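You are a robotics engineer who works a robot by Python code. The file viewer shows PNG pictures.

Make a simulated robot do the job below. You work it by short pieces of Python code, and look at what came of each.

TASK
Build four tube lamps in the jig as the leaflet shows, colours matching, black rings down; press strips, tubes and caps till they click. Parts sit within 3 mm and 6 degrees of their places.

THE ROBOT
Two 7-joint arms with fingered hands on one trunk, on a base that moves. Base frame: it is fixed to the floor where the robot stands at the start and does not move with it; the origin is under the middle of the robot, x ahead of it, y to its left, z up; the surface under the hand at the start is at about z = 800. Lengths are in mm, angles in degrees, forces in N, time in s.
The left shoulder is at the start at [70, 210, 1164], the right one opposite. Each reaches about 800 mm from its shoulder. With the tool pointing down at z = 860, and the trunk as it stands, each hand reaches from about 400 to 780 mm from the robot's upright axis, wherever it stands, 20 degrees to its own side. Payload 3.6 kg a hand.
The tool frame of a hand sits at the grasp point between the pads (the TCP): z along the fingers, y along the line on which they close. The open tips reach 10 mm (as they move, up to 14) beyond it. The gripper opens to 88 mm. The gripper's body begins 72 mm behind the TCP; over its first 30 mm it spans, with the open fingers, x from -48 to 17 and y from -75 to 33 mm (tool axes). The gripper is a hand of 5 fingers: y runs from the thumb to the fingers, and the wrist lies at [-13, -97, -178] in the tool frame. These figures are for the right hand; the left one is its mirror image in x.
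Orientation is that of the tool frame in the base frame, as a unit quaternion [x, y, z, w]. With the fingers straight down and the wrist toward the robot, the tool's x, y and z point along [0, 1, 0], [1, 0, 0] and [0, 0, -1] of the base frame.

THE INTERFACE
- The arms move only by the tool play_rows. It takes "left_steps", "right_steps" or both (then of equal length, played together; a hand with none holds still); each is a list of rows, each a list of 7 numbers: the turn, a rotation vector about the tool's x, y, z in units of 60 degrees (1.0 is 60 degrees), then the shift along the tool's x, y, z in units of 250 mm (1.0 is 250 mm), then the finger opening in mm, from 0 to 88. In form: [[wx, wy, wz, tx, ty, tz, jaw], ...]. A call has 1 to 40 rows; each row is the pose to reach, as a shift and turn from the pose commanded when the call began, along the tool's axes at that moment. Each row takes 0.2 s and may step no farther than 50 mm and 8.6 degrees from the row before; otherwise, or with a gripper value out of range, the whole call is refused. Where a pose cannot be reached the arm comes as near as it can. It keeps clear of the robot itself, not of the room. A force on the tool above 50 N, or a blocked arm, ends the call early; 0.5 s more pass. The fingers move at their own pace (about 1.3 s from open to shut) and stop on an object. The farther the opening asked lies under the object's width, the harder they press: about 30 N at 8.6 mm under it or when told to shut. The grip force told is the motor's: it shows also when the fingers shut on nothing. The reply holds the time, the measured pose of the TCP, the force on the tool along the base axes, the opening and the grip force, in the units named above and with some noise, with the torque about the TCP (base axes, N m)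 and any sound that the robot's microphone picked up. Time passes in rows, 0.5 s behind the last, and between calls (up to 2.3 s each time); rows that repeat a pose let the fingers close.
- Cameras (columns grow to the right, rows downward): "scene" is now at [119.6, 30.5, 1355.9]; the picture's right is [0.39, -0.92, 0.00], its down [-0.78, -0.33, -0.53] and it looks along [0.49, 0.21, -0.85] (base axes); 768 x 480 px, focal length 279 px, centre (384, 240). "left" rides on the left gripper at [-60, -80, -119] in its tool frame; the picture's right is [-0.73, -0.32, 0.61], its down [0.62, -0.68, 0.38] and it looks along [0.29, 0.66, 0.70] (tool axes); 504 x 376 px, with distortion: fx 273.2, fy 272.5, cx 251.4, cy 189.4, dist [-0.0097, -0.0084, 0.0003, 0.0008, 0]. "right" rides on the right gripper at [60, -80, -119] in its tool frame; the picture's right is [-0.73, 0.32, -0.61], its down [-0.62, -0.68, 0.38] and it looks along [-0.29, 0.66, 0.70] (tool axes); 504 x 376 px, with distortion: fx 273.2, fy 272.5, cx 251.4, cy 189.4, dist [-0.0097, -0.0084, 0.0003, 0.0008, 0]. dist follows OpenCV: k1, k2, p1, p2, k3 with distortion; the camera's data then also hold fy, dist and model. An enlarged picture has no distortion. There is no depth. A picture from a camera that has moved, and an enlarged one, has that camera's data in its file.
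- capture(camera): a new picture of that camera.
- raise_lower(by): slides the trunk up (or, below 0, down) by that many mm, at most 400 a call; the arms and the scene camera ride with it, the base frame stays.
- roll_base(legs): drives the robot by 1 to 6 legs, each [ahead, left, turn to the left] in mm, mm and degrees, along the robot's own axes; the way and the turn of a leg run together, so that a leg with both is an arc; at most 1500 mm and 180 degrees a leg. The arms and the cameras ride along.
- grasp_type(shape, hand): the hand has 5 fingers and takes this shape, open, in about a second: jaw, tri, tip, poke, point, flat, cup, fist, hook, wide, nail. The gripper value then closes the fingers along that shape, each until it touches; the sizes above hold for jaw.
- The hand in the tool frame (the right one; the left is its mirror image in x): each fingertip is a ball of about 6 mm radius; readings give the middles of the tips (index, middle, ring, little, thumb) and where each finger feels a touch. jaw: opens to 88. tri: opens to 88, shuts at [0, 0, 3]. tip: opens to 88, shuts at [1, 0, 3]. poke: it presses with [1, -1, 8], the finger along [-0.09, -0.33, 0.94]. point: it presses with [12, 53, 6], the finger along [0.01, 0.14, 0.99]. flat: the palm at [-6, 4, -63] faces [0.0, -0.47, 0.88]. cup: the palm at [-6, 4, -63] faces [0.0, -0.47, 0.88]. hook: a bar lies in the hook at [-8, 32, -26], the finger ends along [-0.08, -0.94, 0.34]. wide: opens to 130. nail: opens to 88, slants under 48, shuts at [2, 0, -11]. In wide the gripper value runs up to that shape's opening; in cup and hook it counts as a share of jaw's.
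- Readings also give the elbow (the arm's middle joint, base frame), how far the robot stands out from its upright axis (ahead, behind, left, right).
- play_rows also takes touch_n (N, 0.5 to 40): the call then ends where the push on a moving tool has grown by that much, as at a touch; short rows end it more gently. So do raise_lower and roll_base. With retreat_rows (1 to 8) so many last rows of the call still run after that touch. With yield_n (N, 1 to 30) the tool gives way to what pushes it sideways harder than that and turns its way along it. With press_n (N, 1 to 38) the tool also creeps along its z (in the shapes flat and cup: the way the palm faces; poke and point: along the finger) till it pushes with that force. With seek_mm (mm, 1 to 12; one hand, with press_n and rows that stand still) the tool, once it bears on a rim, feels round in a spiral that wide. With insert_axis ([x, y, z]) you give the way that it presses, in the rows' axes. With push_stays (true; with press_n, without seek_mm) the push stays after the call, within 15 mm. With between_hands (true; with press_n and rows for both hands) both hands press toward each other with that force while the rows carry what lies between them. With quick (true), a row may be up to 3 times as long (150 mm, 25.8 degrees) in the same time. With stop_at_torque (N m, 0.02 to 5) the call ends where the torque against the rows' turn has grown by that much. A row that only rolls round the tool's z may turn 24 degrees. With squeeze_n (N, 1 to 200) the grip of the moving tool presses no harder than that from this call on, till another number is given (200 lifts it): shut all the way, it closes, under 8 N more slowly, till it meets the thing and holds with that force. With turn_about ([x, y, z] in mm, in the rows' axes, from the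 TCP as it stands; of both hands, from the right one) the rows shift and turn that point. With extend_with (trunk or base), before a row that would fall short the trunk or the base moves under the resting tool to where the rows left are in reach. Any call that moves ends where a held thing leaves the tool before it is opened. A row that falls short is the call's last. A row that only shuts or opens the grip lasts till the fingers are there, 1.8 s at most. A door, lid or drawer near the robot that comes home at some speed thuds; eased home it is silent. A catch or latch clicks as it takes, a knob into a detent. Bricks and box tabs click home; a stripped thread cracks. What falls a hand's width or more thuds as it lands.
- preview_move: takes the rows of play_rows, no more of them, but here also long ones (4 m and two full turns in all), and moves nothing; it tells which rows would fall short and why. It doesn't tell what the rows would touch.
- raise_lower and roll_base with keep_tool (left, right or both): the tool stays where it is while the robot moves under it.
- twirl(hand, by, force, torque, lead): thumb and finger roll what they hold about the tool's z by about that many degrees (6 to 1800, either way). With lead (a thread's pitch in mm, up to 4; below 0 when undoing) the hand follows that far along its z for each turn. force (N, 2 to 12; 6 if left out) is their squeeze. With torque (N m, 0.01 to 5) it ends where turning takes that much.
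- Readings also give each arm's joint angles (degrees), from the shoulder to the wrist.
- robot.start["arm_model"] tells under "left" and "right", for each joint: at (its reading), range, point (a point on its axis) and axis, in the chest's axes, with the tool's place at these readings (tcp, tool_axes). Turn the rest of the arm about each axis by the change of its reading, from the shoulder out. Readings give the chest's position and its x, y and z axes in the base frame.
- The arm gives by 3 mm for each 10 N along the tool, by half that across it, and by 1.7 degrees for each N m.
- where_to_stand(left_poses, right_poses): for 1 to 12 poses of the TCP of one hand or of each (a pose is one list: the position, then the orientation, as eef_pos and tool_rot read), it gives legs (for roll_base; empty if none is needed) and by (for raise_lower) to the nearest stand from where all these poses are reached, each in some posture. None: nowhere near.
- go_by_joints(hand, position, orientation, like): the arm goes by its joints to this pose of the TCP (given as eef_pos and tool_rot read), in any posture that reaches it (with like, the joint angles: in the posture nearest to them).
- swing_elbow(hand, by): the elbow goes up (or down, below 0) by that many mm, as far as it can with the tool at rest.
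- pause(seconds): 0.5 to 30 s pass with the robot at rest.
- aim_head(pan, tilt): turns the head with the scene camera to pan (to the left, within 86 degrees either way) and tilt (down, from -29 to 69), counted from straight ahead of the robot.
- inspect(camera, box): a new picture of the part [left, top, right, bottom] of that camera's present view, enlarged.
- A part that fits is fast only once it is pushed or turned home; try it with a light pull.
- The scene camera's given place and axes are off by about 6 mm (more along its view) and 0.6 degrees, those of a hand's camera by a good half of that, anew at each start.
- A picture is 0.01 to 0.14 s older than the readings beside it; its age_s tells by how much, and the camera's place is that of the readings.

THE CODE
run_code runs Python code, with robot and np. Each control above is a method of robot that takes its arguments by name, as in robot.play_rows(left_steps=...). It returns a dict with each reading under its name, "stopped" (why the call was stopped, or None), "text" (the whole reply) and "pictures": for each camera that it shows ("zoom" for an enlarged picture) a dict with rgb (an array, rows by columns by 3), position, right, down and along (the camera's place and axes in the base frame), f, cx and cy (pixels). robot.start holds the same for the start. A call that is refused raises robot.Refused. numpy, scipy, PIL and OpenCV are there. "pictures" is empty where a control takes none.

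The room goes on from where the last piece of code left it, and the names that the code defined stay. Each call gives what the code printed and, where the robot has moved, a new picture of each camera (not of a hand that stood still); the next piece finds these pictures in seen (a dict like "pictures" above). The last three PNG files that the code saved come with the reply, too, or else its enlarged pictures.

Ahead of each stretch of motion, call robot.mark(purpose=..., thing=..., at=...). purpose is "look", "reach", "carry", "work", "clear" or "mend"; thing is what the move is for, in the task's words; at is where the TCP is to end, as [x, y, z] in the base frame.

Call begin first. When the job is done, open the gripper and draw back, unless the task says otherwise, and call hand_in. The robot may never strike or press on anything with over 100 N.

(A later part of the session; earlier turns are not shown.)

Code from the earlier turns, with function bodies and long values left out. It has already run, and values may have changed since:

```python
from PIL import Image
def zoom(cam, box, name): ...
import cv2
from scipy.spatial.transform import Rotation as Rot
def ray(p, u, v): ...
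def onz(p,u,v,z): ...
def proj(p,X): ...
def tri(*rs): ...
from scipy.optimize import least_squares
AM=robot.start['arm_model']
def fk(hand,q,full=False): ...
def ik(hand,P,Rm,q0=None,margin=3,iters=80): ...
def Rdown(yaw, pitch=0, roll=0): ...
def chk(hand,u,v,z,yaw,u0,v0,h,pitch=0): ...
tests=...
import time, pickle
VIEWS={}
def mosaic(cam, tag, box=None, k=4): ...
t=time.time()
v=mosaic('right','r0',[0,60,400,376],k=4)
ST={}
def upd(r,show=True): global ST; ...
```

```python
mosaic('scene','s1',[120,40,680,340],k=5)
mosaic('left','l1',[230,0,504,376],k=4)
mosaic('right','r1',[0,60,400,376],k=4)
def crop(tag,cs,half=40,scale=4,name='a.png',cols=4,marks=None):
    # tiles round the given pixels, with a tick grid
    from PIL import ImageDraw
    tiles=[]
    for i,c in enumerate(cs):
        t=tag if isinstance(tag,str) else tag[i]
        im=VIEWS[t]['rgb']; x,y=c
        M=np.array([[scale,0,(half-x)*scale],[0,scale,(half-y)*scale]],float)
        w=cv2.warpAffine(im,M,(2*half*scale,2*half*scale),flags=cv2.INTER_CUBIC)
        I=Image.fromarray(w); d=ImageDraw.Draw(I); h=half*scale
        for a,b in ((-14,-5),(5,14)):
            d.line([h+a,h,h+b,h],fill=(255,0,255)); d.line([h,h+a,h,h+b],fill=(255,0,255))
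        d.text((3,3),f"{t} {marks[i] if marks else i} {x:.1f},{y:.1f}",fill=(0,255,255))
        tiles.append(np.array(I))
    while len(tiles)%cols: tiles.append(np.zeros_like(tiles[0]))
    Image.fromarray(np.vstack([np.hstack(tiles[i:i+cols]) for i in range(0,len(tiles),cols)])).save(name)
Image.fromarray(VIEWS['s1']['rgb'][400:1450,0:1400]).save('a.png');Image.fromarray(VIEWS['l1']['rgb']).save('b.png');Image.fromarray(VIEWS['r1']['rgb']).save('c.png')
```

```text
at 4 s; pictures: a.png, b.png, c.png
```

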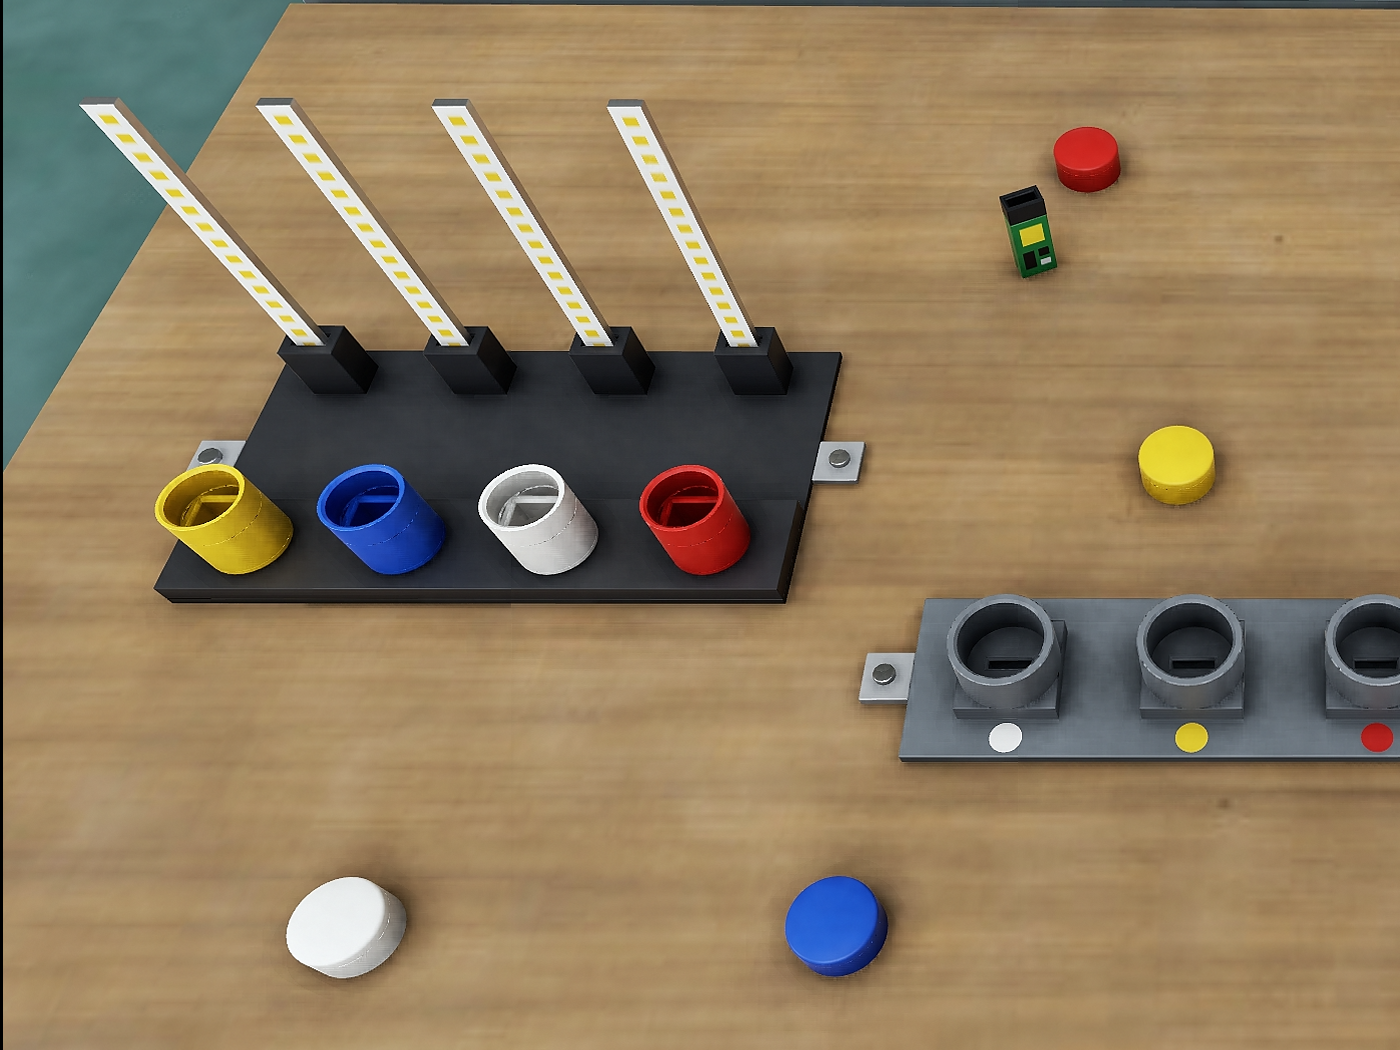

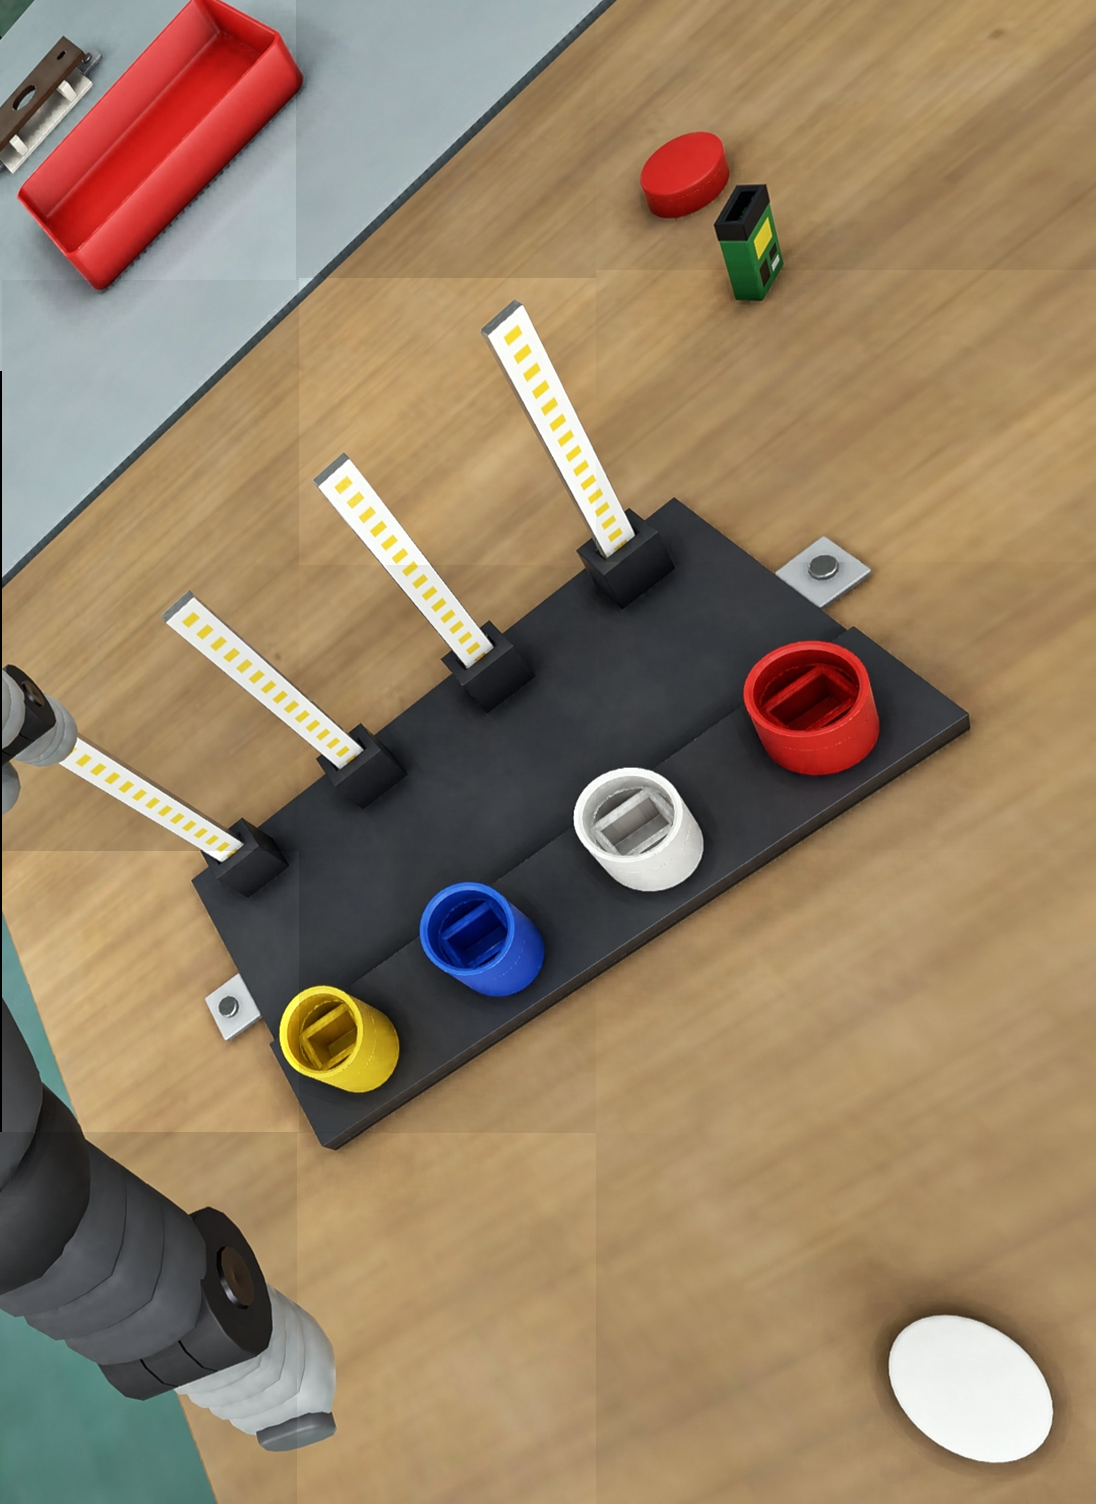

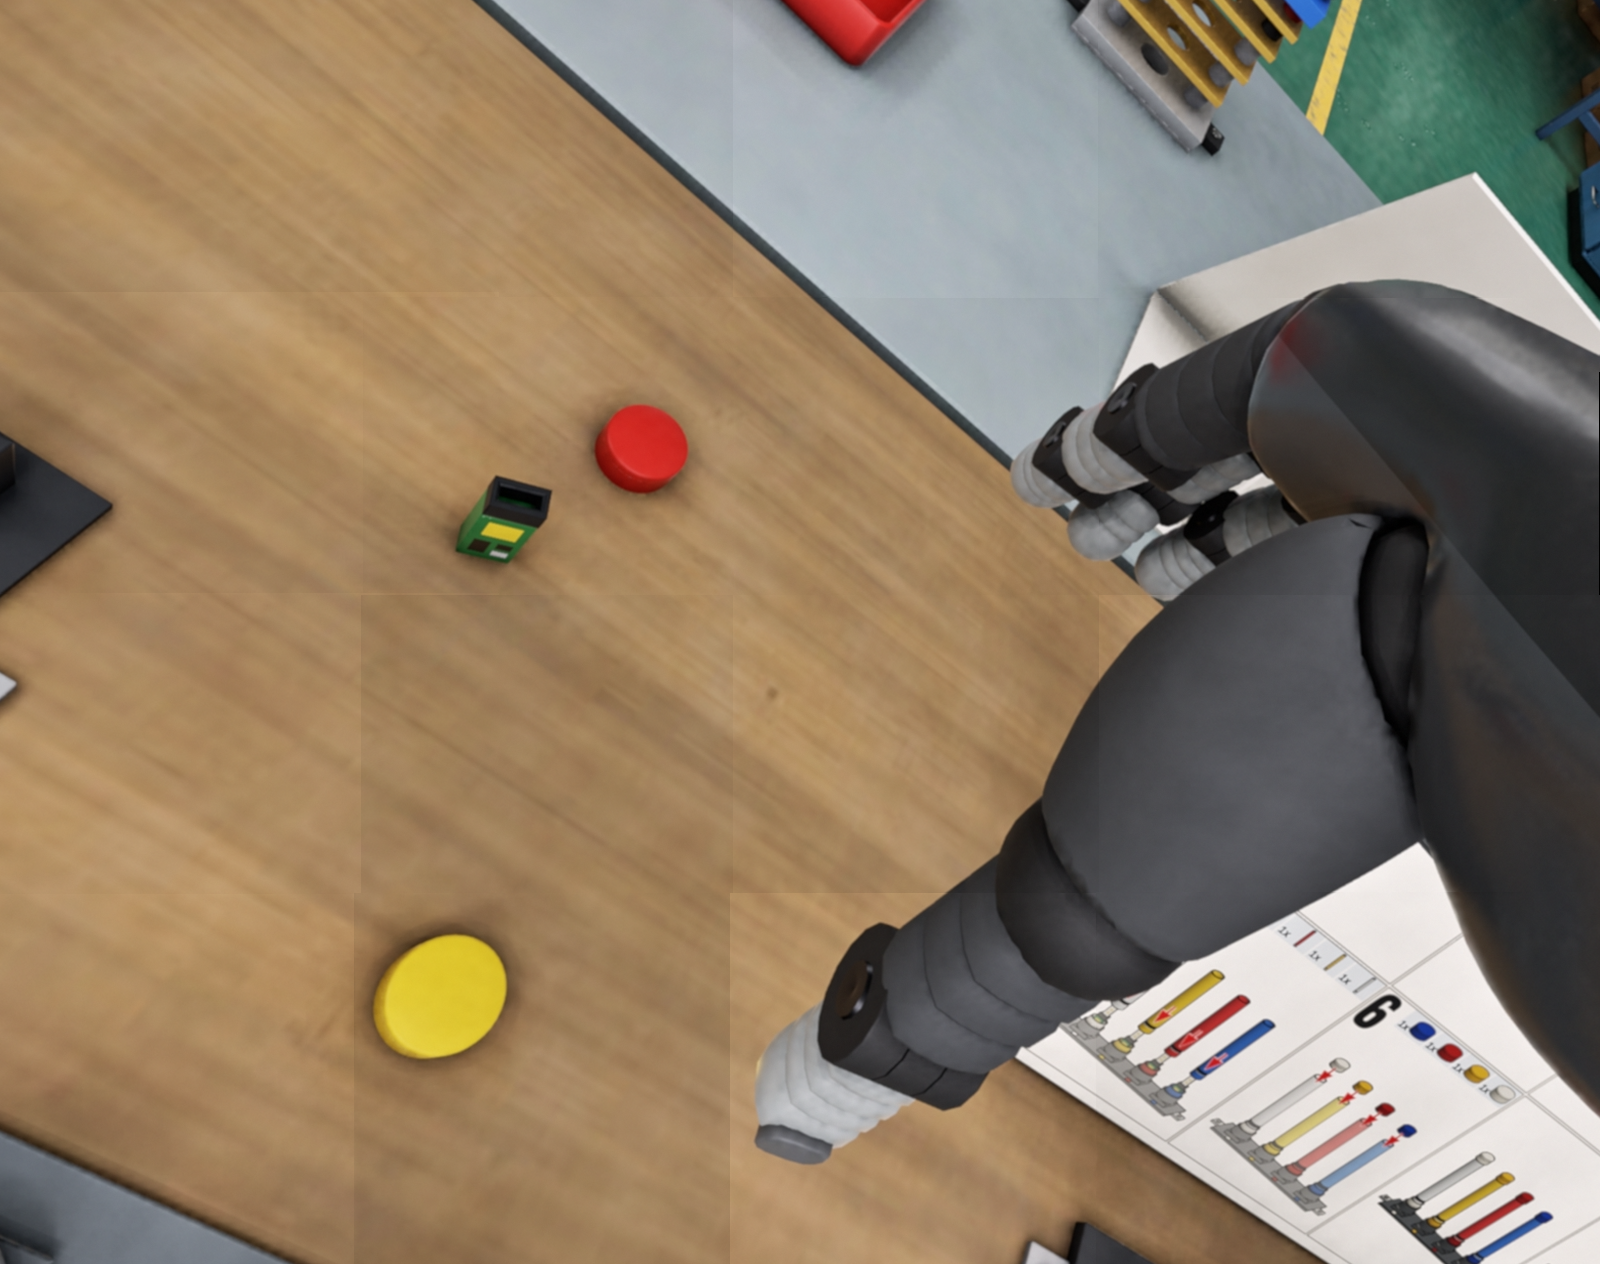

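```python
Image.fromarray(VIEWS['s1']['rgb'][0:1400,1400:2800]).save('a.png')
Image.fromarray(VIEWS['s0']['rgb'][400:1500,100:1500]).save('b.png')
Image.fromarray(VIEWS['s0']['rgb'][50:1400,1500:2900]).save('c.png')
```

```text
at 4 s; pictures: a.png, b.png, c.png
```

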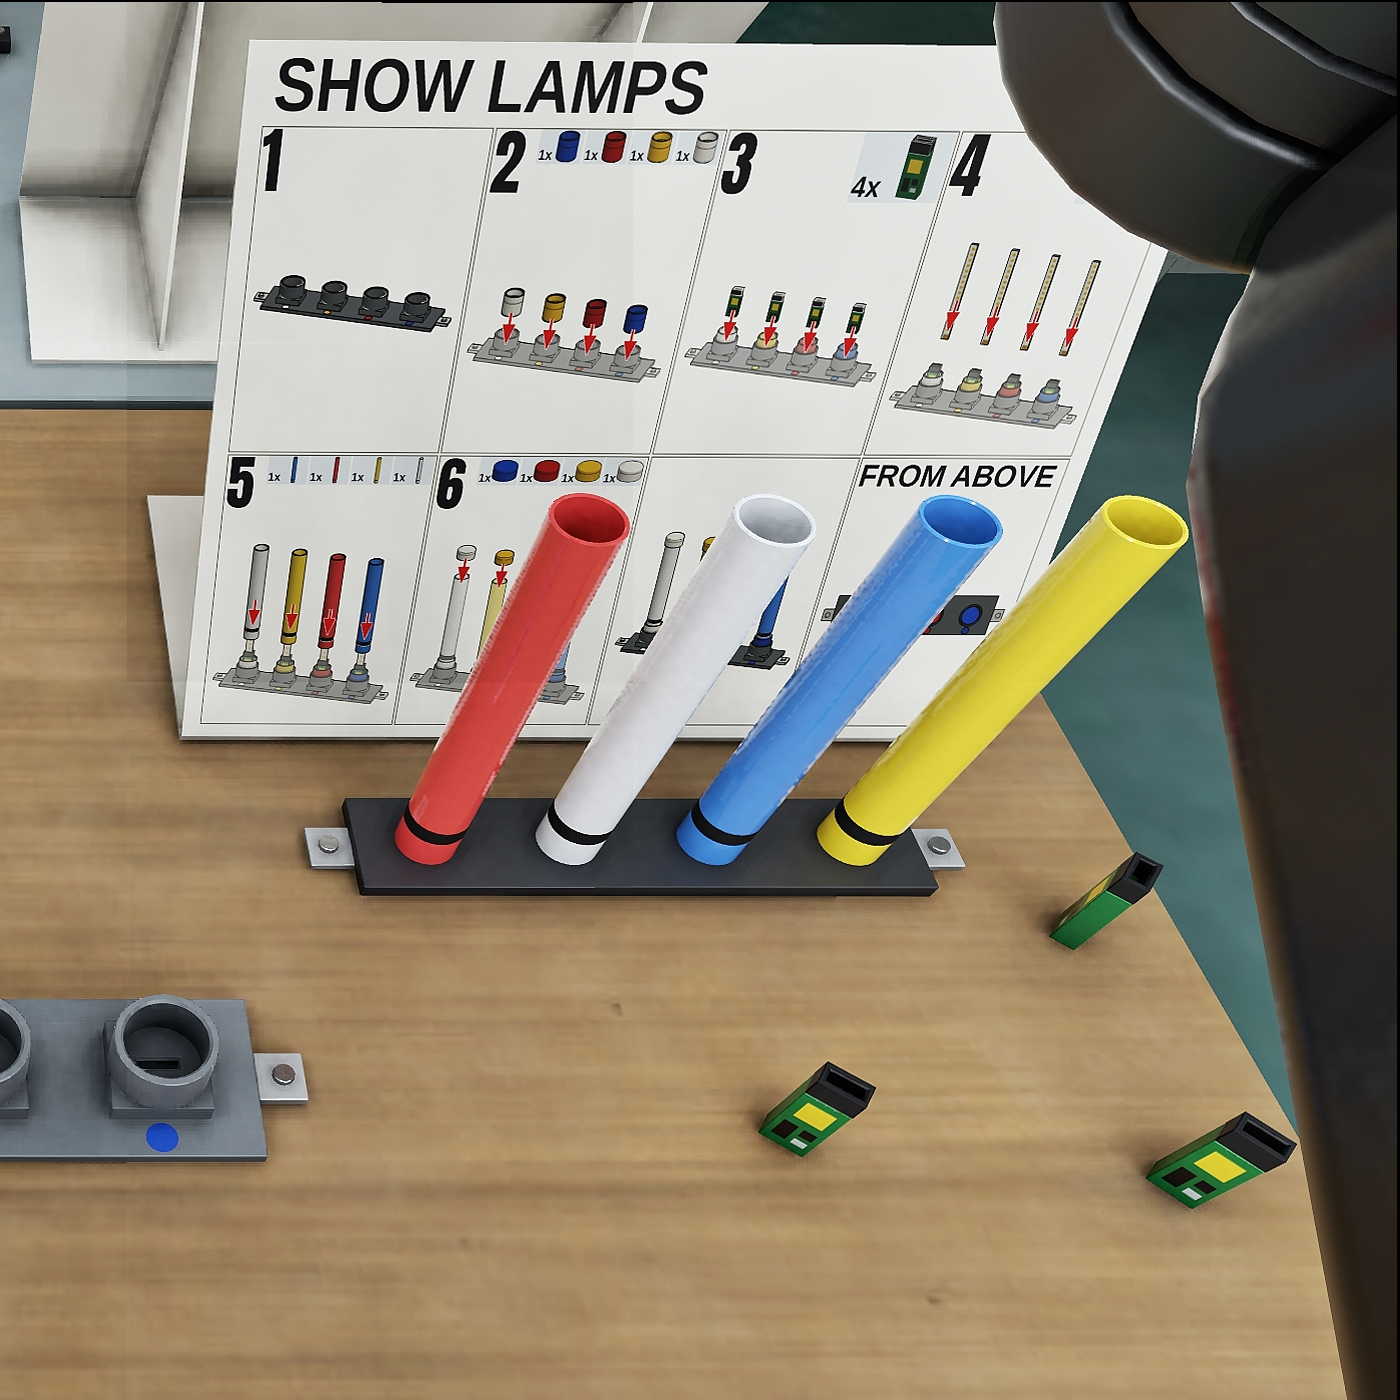

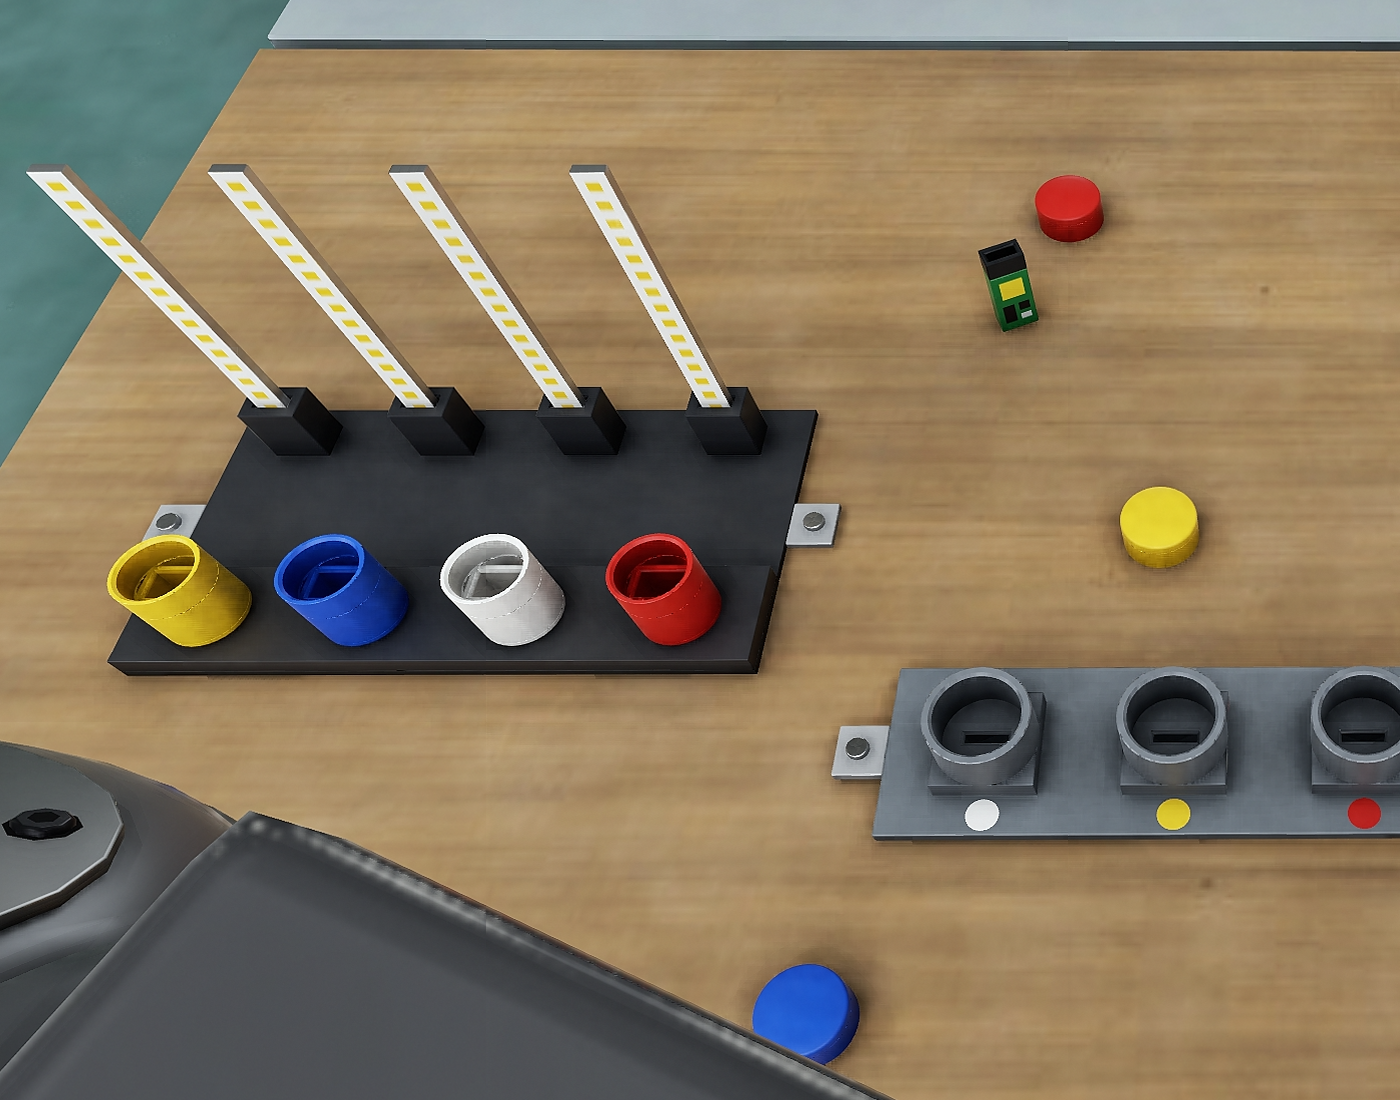

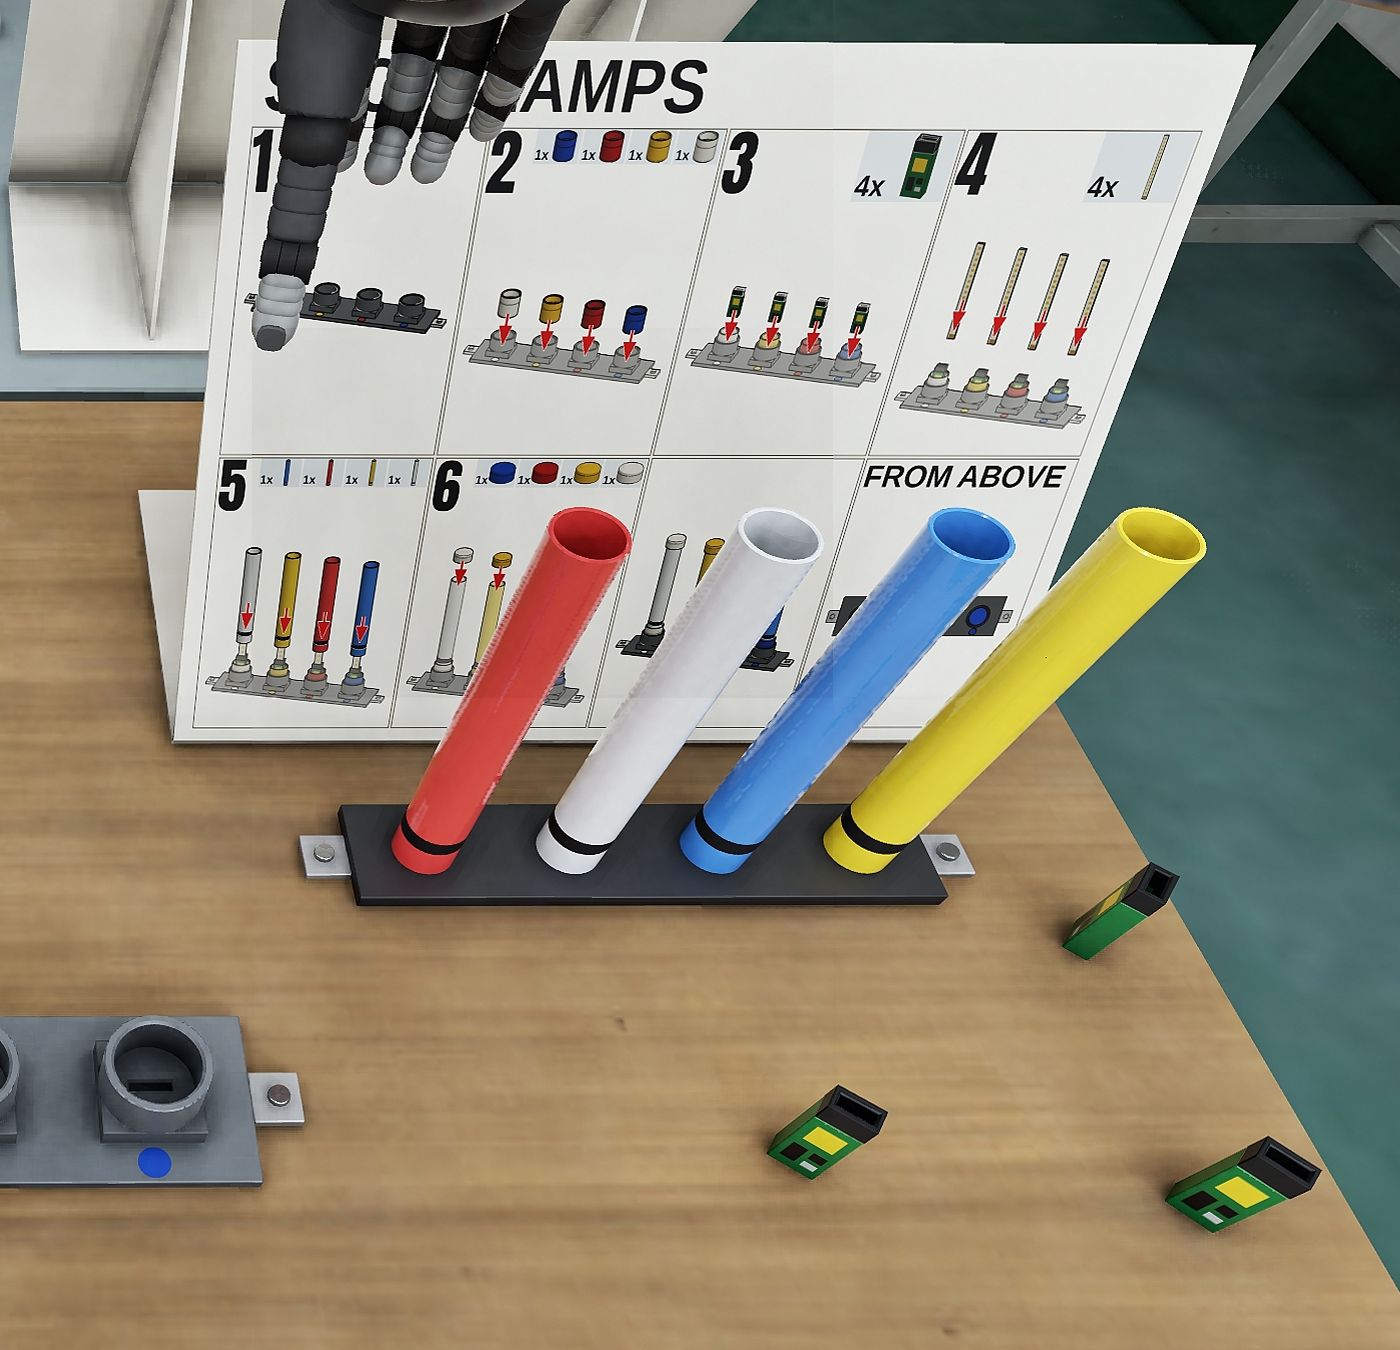

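```python
OBS=[]
def add(name,**kw):
    for t,uv in kw.items():
        OBS.append([name,t,np.array(uv,float)])
def a1(x,y): return (x,y+400)
def b1(x,y): return (x+1400,y)
def a0(x,y): return (x+100,y+400)
def b0(x,y): return (x+1500,y+50)
add('knot',s1=a1(1278,239),s0=a0(1264,289),l0=(679,533),l1=(996,34),r0=(51,474),r1=(771,693))
add('rackRs',s1=a1(839,457),s0=a0(814,520),l0=(773,1164),l1=(823,565))
add('rackLs',s1=a1(210,455),s0=a0(168,520),l1=(228,1005))
add('rackFR',s1=a1(841,352),s0=a0(817,410),l0=(575,1075),l1=(674,498),r1=(111,505))
add('rackNR',s1=a1(779,590),s0=a0(749,659),l0=(1033,1379),l1=(969,713))
add('rackNL',s1=a1(154,588),s0=a0(107,661),l1=(329,1141))
add('tabR',s1=a1(865,442),s0=a0(840,504),l0=(757,1120),l1=(824,536),r1=(16,684))
add('led4',s1=a1(631,121),s0=a0(594,187),l0=(383,1126),l1=(513,336))
add('led3',s1=a1(457,121),s0=a0(416,187),l1=(344,485))
add('led2',s1=a1(283,120),s0=a0(236,187),l1=(191,620))
add('b1y',s1=a1(1032,235),s0=a0(1013,288),l0=(555,779),l1=(763,237),r1=(502,532))
add('leafBL',s1=b1(148,496),s0=b0(139,491),l0=(629,218),r0=(606,365))
add('trackLs',s1=b1(327,843),s0=b0(324,851),r0=(651,1015))
add('leafTL',s1=b1(250,41),s0=b0(239,40),r0=(933,18))
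add('p1TL',s1=b1(262,127),s0=b0(252,127),r0=(903,140))
add('p5BL',s1=b1(201,723),s0=b0(193,727),r0=(543,781),l0=(1084,195))
add('tubeW',s1=b1(775,521),s0=b0(780,535),r0=(1291,998))
add('tubeB',s1=b1(961,521),s0=b0(971,535),r0=(1431,1014))
add('b4top',s1=b1(1146,869),s0=b0(1161,881),r0=(1369,1163))
add('b4y',s1=b1(1098,891),s0=b0(1111,902),r0=(1326,1152))
add('cupR',s1=a1(682,497),s0=a0(649,568),l0=(859,1420),l1=(805,689))
add('cupW',s1=a1(521,497),s0=a0(484,568),l1=(628,816))
add('cupB',s1=a1(360,497),s0=a0(319,568),l1=(467,927))
add('cupY',s1=a1(199,496),s0=a0(154,568),l1=(320,1030))
add('capY',s1=a1(1176,454),s0=a0(1159,517),l0=(1061,749),r1=(444,996))
add('capR',s1=a1(1086,149),s0=a0(1068,199),l0=(439,689),l1=(682,165),r1=(646,443))
add('capW',s1=a1(336,920),l1=(970,1388))
add('icoB',s1=b1(505,471),s0=b0(502,473),r0=(1013,624),r1=(1422,1031))
add('icoR',s1=b1(546,471),s0=b0(544,473),r0=(1052,637),r1=(1449,1052))
add('stand2',s1=b1(31,359),s0=b0(20,351),l0=(373,302),r0=(531,92))
add('dotW',s1=a1(1005,737),s0=a0(982,815))
add('dotY',s1=a1(1191,737),s0=a0(1173,814))
add('dotR',s1=a1(1377,737),s0=a0(1364,813))
add('dotB',s1=b1(162,1137),s0=b0(154,1162))
add('jigLs',s1=a1(884,673),s0=a0(856,747))
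add('jigRs',s1=b1(283,1073),s0=b0(279,1094))
CAL={c:np.zeros(6) for c in ('scene','left','right')}; VS={}; LM={}
def Rcam(v):
    M=np.array([v['right'],v['down'],v['along']],float).T
    U,_,Vt=np.linalg.svd(M); return U@Vt
def corr(v,cam=None,cal=None,vs=None):
    cam=cam or v['cam']; c=(CAL[cam] if cal is None else cal)
    if vs is not None: c=c+vs
    R=Rcam(v); w=dict(v); w['position']=np.array(v['position'])+R@c[:3]
    R=R@Rot.from_rotvec(np.radians(c[3:])).as_matrix()
    w['right'],w['down'],w['along']=R.T
    return w
def V(tag): return corr(VIEWS[tag],vs=VS.get(tag))
SAMEZ=[['rackRs','rackLs','trackLs','jigLs','jigRs'],['cupR','cupW','cupB','cupY'],['capY','capR','capW'],['dotW','dotY','dotR','dotB'],['led2','led3','led4'],['tubeW','tubeB'],['b1y','b4y'],['rackNR','rackNL']]
FIXZ={}; EXTRA=[]
def bundle(verbose=True,vsig=(0.4,0.06)):
    names=sorted({o[0] for o in OBS}); tags=sorted({o[1] for o in OBS}); cams=['scene','left','right']
    X0=[]
    for n in names:
        if n in LM: X0.append(LM[n])
        else:
            rs=[ray(V(t),*uv) for m,t,uv in OBS if m==n]
            X0.append(tri(*rs)[0] if len(rs)>1 else rs[0][0]+rs[0][1]*300)
    x0=np.r_[np.concatenate([CAL[c] for c in cams]),np.concatenate([VS.get(t,np.zeros(6)) for t in tags]),np.ravel(X0)]
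    ni={n:i for i,n in enumerate(names)}
    by={t:(np.array([ni[o[0]] for o in OBS if o[1]==t]),np.array([o[2] for o in OBS if o[1]==t])) for t in tags}
    lite={t:{k:v for k,v in VIEWS[t].items() if k!='rgb'} for t in tags}
    def res(x,split=False):
        cal=x[:18].reshape(3,6); vs=x[18:18+6*len(tags)].reshape(-1,6); X=x[18+6*len(tags):].reshape(-1,3)
        out=[]; per={}
        for j,t in enumerate(tags):
            w=corr(lite[t],cal=cal[cams.index(lite[t]['cam'])],vs=vs[j])
            e=proj(w,X[by[t][0]])-by[t][1]; per[t]=e; out.append(e.ravel()/1.2)
        if split: return per
        out.append(cal[0]/np.array([4,4,6,.5,.5,.5])); out.append(cal[1]/np.array([2.5,2.5,3.5,.3,.3,.3])); out.append(cal[2]/np.array([2.5,2.5,3.5,.3,.3,.3]))
        out.append((vs/np.array([vsig[0]]*3+[vsig[1]]*3)).ravel())
        for g in SAMEZ:
            z=np.array([X[ni[n],2] for n in g if n in ni])
            if len(z)>1: out.append((z-z.mean())/0.2)
        for n,(z,s) in FIXZ.items():
            if n in ni: out.append([(X[ni[n],2]-z)/s])
        for fn in EXTRA: out.append(fn({n:X[i] for n,i in ni.items()}))
        return np.concatenate(out)
    s=least_squares(res,x0,loss='soft_l1',f_scale=2.0,x_scale='jac')
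    x=s.x
    for i,c in enumerate(cams): CAL[c]=x[6*i:6*i+6]
    for j,t in enumerate(tags): VS[t]=x[18+6*j:24+6*j]
    X=x[18+6*len(tags):].reshape(-1,3)
    for n,i in ni.items(): LM[n]=X[i]
    cov=np.linalg.pinv(s.jac.T@s.jac); sd=np.sqrt(np.diag(cov))
    if verbose:
        for i,c in enumerate(cams): print(c,np.round(CAL[c],2).tolist(),'sd',np.round(sd[6*i:6*i+6],2).tolist())
        per=res(x,True)
        for t in tags:
            e=np.linalg.norm(per[t],axis=1); print(t,'rms',round(float(np.sqrt((e**2).mean())),2),'slack',np.round(VS[t],2).tolist(),[(names[i],round(float(a),1)) for i,a in zip(by[t][0],e) if a>3])
    return {n:sd[18+6*len(tags)+3*i:][:3] for n,i in ni.items()}
TH=22.9
def T(P):
    c,s=np.cos(np.radians(TH)),np.sin(np.radians(TH)); P=np.array(P,float)
    return np.stack([s*P[...,0]-c*P[...,1], c*P[...,0]+s*P[...,1], P[...,2]],-1)
def B(u,v=None,z=None):
    if v is None: u,v,z=u
    c,s=np.cos(np.radians(TH)),np.sin(np.radians(TH))
    return np.array([s*u+c*v,-c*u+s*v,z])
sd=bundle()
for n in LM: print(n,T(LM[n]),sd[n])
```

```text
scene [0.19, 4.96, 5.97, -0.04, 0.43, -0.44] sd [1.57, 1.85, 2.04, 0.13, 0.14, 0.16]
left [-0.18, -3.65, 1.58, -0.14, -0.16, 0.0] sd [1.93, 1.9, 2.32, 0.15, 0.18, 0.15]
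right [0.51, -1.19, -0.81, 0.12, 0.29, -0.31] sd [1.74, 1.84, 2.29, 0.17, 0.15, 0.16]
l0 rms 0.99 slack [0.31, 0.06, -0.23, -0.02, 0.06, 0.0] []
l1 rms 1.3 slack [-0.31, -0.13, 0.26, 0.01, -0.07, -0.0] [('rackNL', 4.4)]
r0 rms 0.6 slack [0.04, -0.23, 0.12, 0.02, 0.03, 0.03] []
r1 rms 0.41 slack [-0.02, 0.2, -0.13, -0.02, -0.02, -0.05] []
s0 rms 0.65 slack [0.01, 0.06, -0.07, 0.01, 0.01, -0.01] []
s1 rms 0.75 slack [-0.01, -0.02, 0.1, -0.01, 0.0, 0.0] []
b1y [-134.1  637.   826.4] [3.  2.4 3.4]
b4top [573.7 476.7 848.3] [3.5 3.3 3.5]
b4y [569.6 480.6 826.4] [3.4 3.2 3.4]
capR [-115.7  716.7  814.3] [3.5 2.6 3.4]
capW [-366.1  268.2  814.4] [1.9 2.5 3.4]
capY [-52.  501.8 814.4] [2.4 1.8 3.4]
cupB [-403.4  448.1  847.5] [2.3 3.  3.3]
cupR [-263.3  449.5  847.5] [2.1 2.4 3.3]
cupW [-333.6  448.5  847.5] [2.2 2.7 3.3]
cupY [-473.5  447.7  847.4] [2.4 3.3 3.3]
dotB [122.6 357.1 807.2] [4.1 1.5 8. ]
dotR [ 42.8 356.1 807.2] [3.7 1.7 8. ]
dotW [-116.7  354.2  807.2] [3.  3.4 8. ]
dotY [-37.1 355.2 807.2] [3.3 2.5 8. ]
icoB [295.3 658.1 918. ] [3.6 2.2 3.1]
icoR [314.9 658.2 918.2] [3.7 2.3 3.1]
jigLs [-175.2  386.4  804.5] [1.9 2.  3.5]
jigRs [180.2 390.6 804.5] [2.2 1.6 3.5]
knot [ -6.4 664.9 799.1] [3.2 2.2 3.5]
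leafBL [151.5 783.5 802.3] [4.3 2.4 3.7]
leafTL [ 152.2  744.1 1063.5] [4.6 2.2 2.9]
led2 [-405.   550.4  965.5] [2.5 3.1 2.8]
led3 [-334.8  551.2  965.5] [2.5 2.8 2.8]
led4 [-264.9  552.4  965.5] [2.4 2.5 2.8]
p1TL [ 160.5  725.5 1038.4] [4.1 2.1 2.9]
p5BL [162.7 594.3 810.7] [3.1 1.9 3.6]
rackFR [-230.1  576.2  801.1] [2.7 2.6 3.5]
rackLs [-520.9  502.7  804.5] [2.6 3.9 3.5]
rackNL [-506.8  422.4  811. ] [2.4 3.6 3.5]
rackNR [-227.9  426.1  810.8] [2.  2.2 3.5]
rackRs [-217.   506.2  804.5] [2.4 2.4 3.5]
stand2 [ 87.3 915.9 802. ] [5.2 2.8 3.8]
tabR [-207.3  518.1  801.1] [2.4 2.4 3.5]
trackLs [219.7 520.8 804.6] [2.8 1.8 3.5]
tubeB [ 407.2  522.1 1001.5] [3.  2.4 2.8]
tubeW [ 336.6  521.3 1001.4] [2.8 2.1 2.8]
at 4 s; pictures: none, as the robot has not moved
```

```python
from PIL import ImageDraw
TH=23.5
def plane(view,c,ax,ay,wx,wy,res=0.1,grid=5,label=''):
    # picture of the plane through c (table coords) spanned by ax (right) and ay (up)
    v=V(view) if isinstance(view,str) else view
    xs=np.arange(-wx/2,wx/2,res); ys=np.arange(wy/2,-wy/2,-res)
    XX,YY=np.meshgrid(xs,ys)
    P=np.array(c,float)+XX[...,None]*np.array(ax,float)+YY[...,None]*np.array(ay,float)
    Pb=np.stack(B(P[...,0],P[...,1],P[...,2]),-1)
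    uv=proj(v,Pb.reshape(-1,3)).reshape(*XX.shape,2).astype(np.float32)
    im=cv2.remap(v['rgb'],uv[...,0],uv[...,1],cv2.INTER_CUBIC)
    if grid:
        I=Image.fromarray(im); d=ImageDraw.Draw(I)
        for gx in np.arange(-100*grid,100*grid,grid):
            for gy in np.arange(-100*grid,100*grid,grid):
                if abs(gx)<wx/2 and abs(gy)<wy/2:
                    px,py=(gx+wx/2)/res,(wy/2-gy)/res; k=6 if gx==0 and gy==0 else (2 if (gx==0 or gy==0) else 1)
                    d.line([px-k,py,px+k,py],fill=(255,0,255)); d.line([px,py-k,px,py+k],fill=(255,0,255))
        d.text((3,3),label or f"{view if isinstance(view,str) else ''} {np.round(c,1)}",fill=(0,255,255)); im=np.array(I)
    return im
def top(view,c,w=50,res=0.1,**k): return plane(view,c,[1,0,0],[0,1,0],w,w,res,**k)
def sheet(ims,name='a.png',cols=3,gain=None):
    ims=list(ims); H=max(i.shape[0] for i in ims); W=max(i.shape[1] for i in ims)
    ims=[np.pad(i,((0,H-i.shape[0]),(0,W-i.shape[1]),(0,0))) for i in ims]
    while len(ims)%cols: ims.append(np.zeros_like(ims[0]))
    o=np.vstack([np.hstack(ims[i:i+cols]) for i in range(0,len(ims),cols)])
    if gain: o=(255*(o/255.)**gain).astype(np.uint8)
    Image.fromarray(o).save(name)
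for n in LM: print(n,T(LM[n]))
cw=T(LM['cupW'])
sheet([top('l1',cw),top('s1',cw),top('l0',T(LM['cupR'])),top('l1',cw-[0,0,14]),top('s1',cw-[0,0,14]),top('l0',T(LM['cupR'])-[0,0,14])],gain=0.8)
dy=T(onz(V('s1'),*a1(1191,737),803)); print(dy)
sheet([top('s1',[dy[0],dy[1]+33,z],w=70,res=0.14) for z in (803,811,820,826,831,836)],'b.png',gain=0.7)
l=T(LM['led4'])
sheet([plane(t,[l[0],l[1],900],[1,0,0],[0,0,1],60,220,0.2) for t in ('s1','l1','l0')]+[plane(t,[*T(LM['tubeW'])[:2],905],[1,0,0],[0,0,1],60,220,0.2) for t in ('s1',)],'c.png',cols=4,gain=0.7)
```

```text
b1y [-127.4  638.3  826.4]
b4top [578.7 470.7 848.3]
b4y [574.6 474.6 826.4]
capR [-108.2  717.8  814.3]
capW [-363.3  272.   814.4]
capY [-46.8 502.3 814.4]
cupB [-398.7  452.3  847.5]
cupR [-258.6  452.2  847.5]
cupW [-328.9  452.   847.5]
cupY [-468.8  452.6  847.4]
dotB [126.4 355.8 807.2]
dotR [ 46.5 355.6 807.2]
dotW [-113.   355.4  807.2]
dotY [-33.4 355.5 807.2]
icoB [302.1 654.9 918. ]
icoR [321.8 654.9 918.2]
jigLs [-171.1  388.2  804.5]
jigRs [184.3 388.7 804.5]
knot [  0.6 665.  799.1]
leafBL [159.7 781.9 802.3]
leafTL [ 160.   742.5 1063.5]
led2 [-399.2  554.6  965.5]
led3 [-329.   554.7  965.5]
led4 [-259.1  555.2  965.5]
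p1TL [ 168.1  723.8 1038.4]
p5BL [169.  592.6 810.7]
rackFR [-224.1  578.6  801.1]
rackLs [-515.6  508.2  804.5]
rackNL [-502.3  427.6  811. ]
rackNR [-223.5  428.4  810.8]
rackRs [-211.7  508.5  804.5]
stand2 [ 96.9 914.9 802. ]
tabR [-201.9  520.2  801.1]
trackLs [225.1 518.5 804.6]
tubeB [ 412.7  517.8 1001.5]
tubeW [ 342.   517.8 1001.4]
[-33.8 357.6 803. ]
at 4 s; pictures: a.png, b.png, c.png
```

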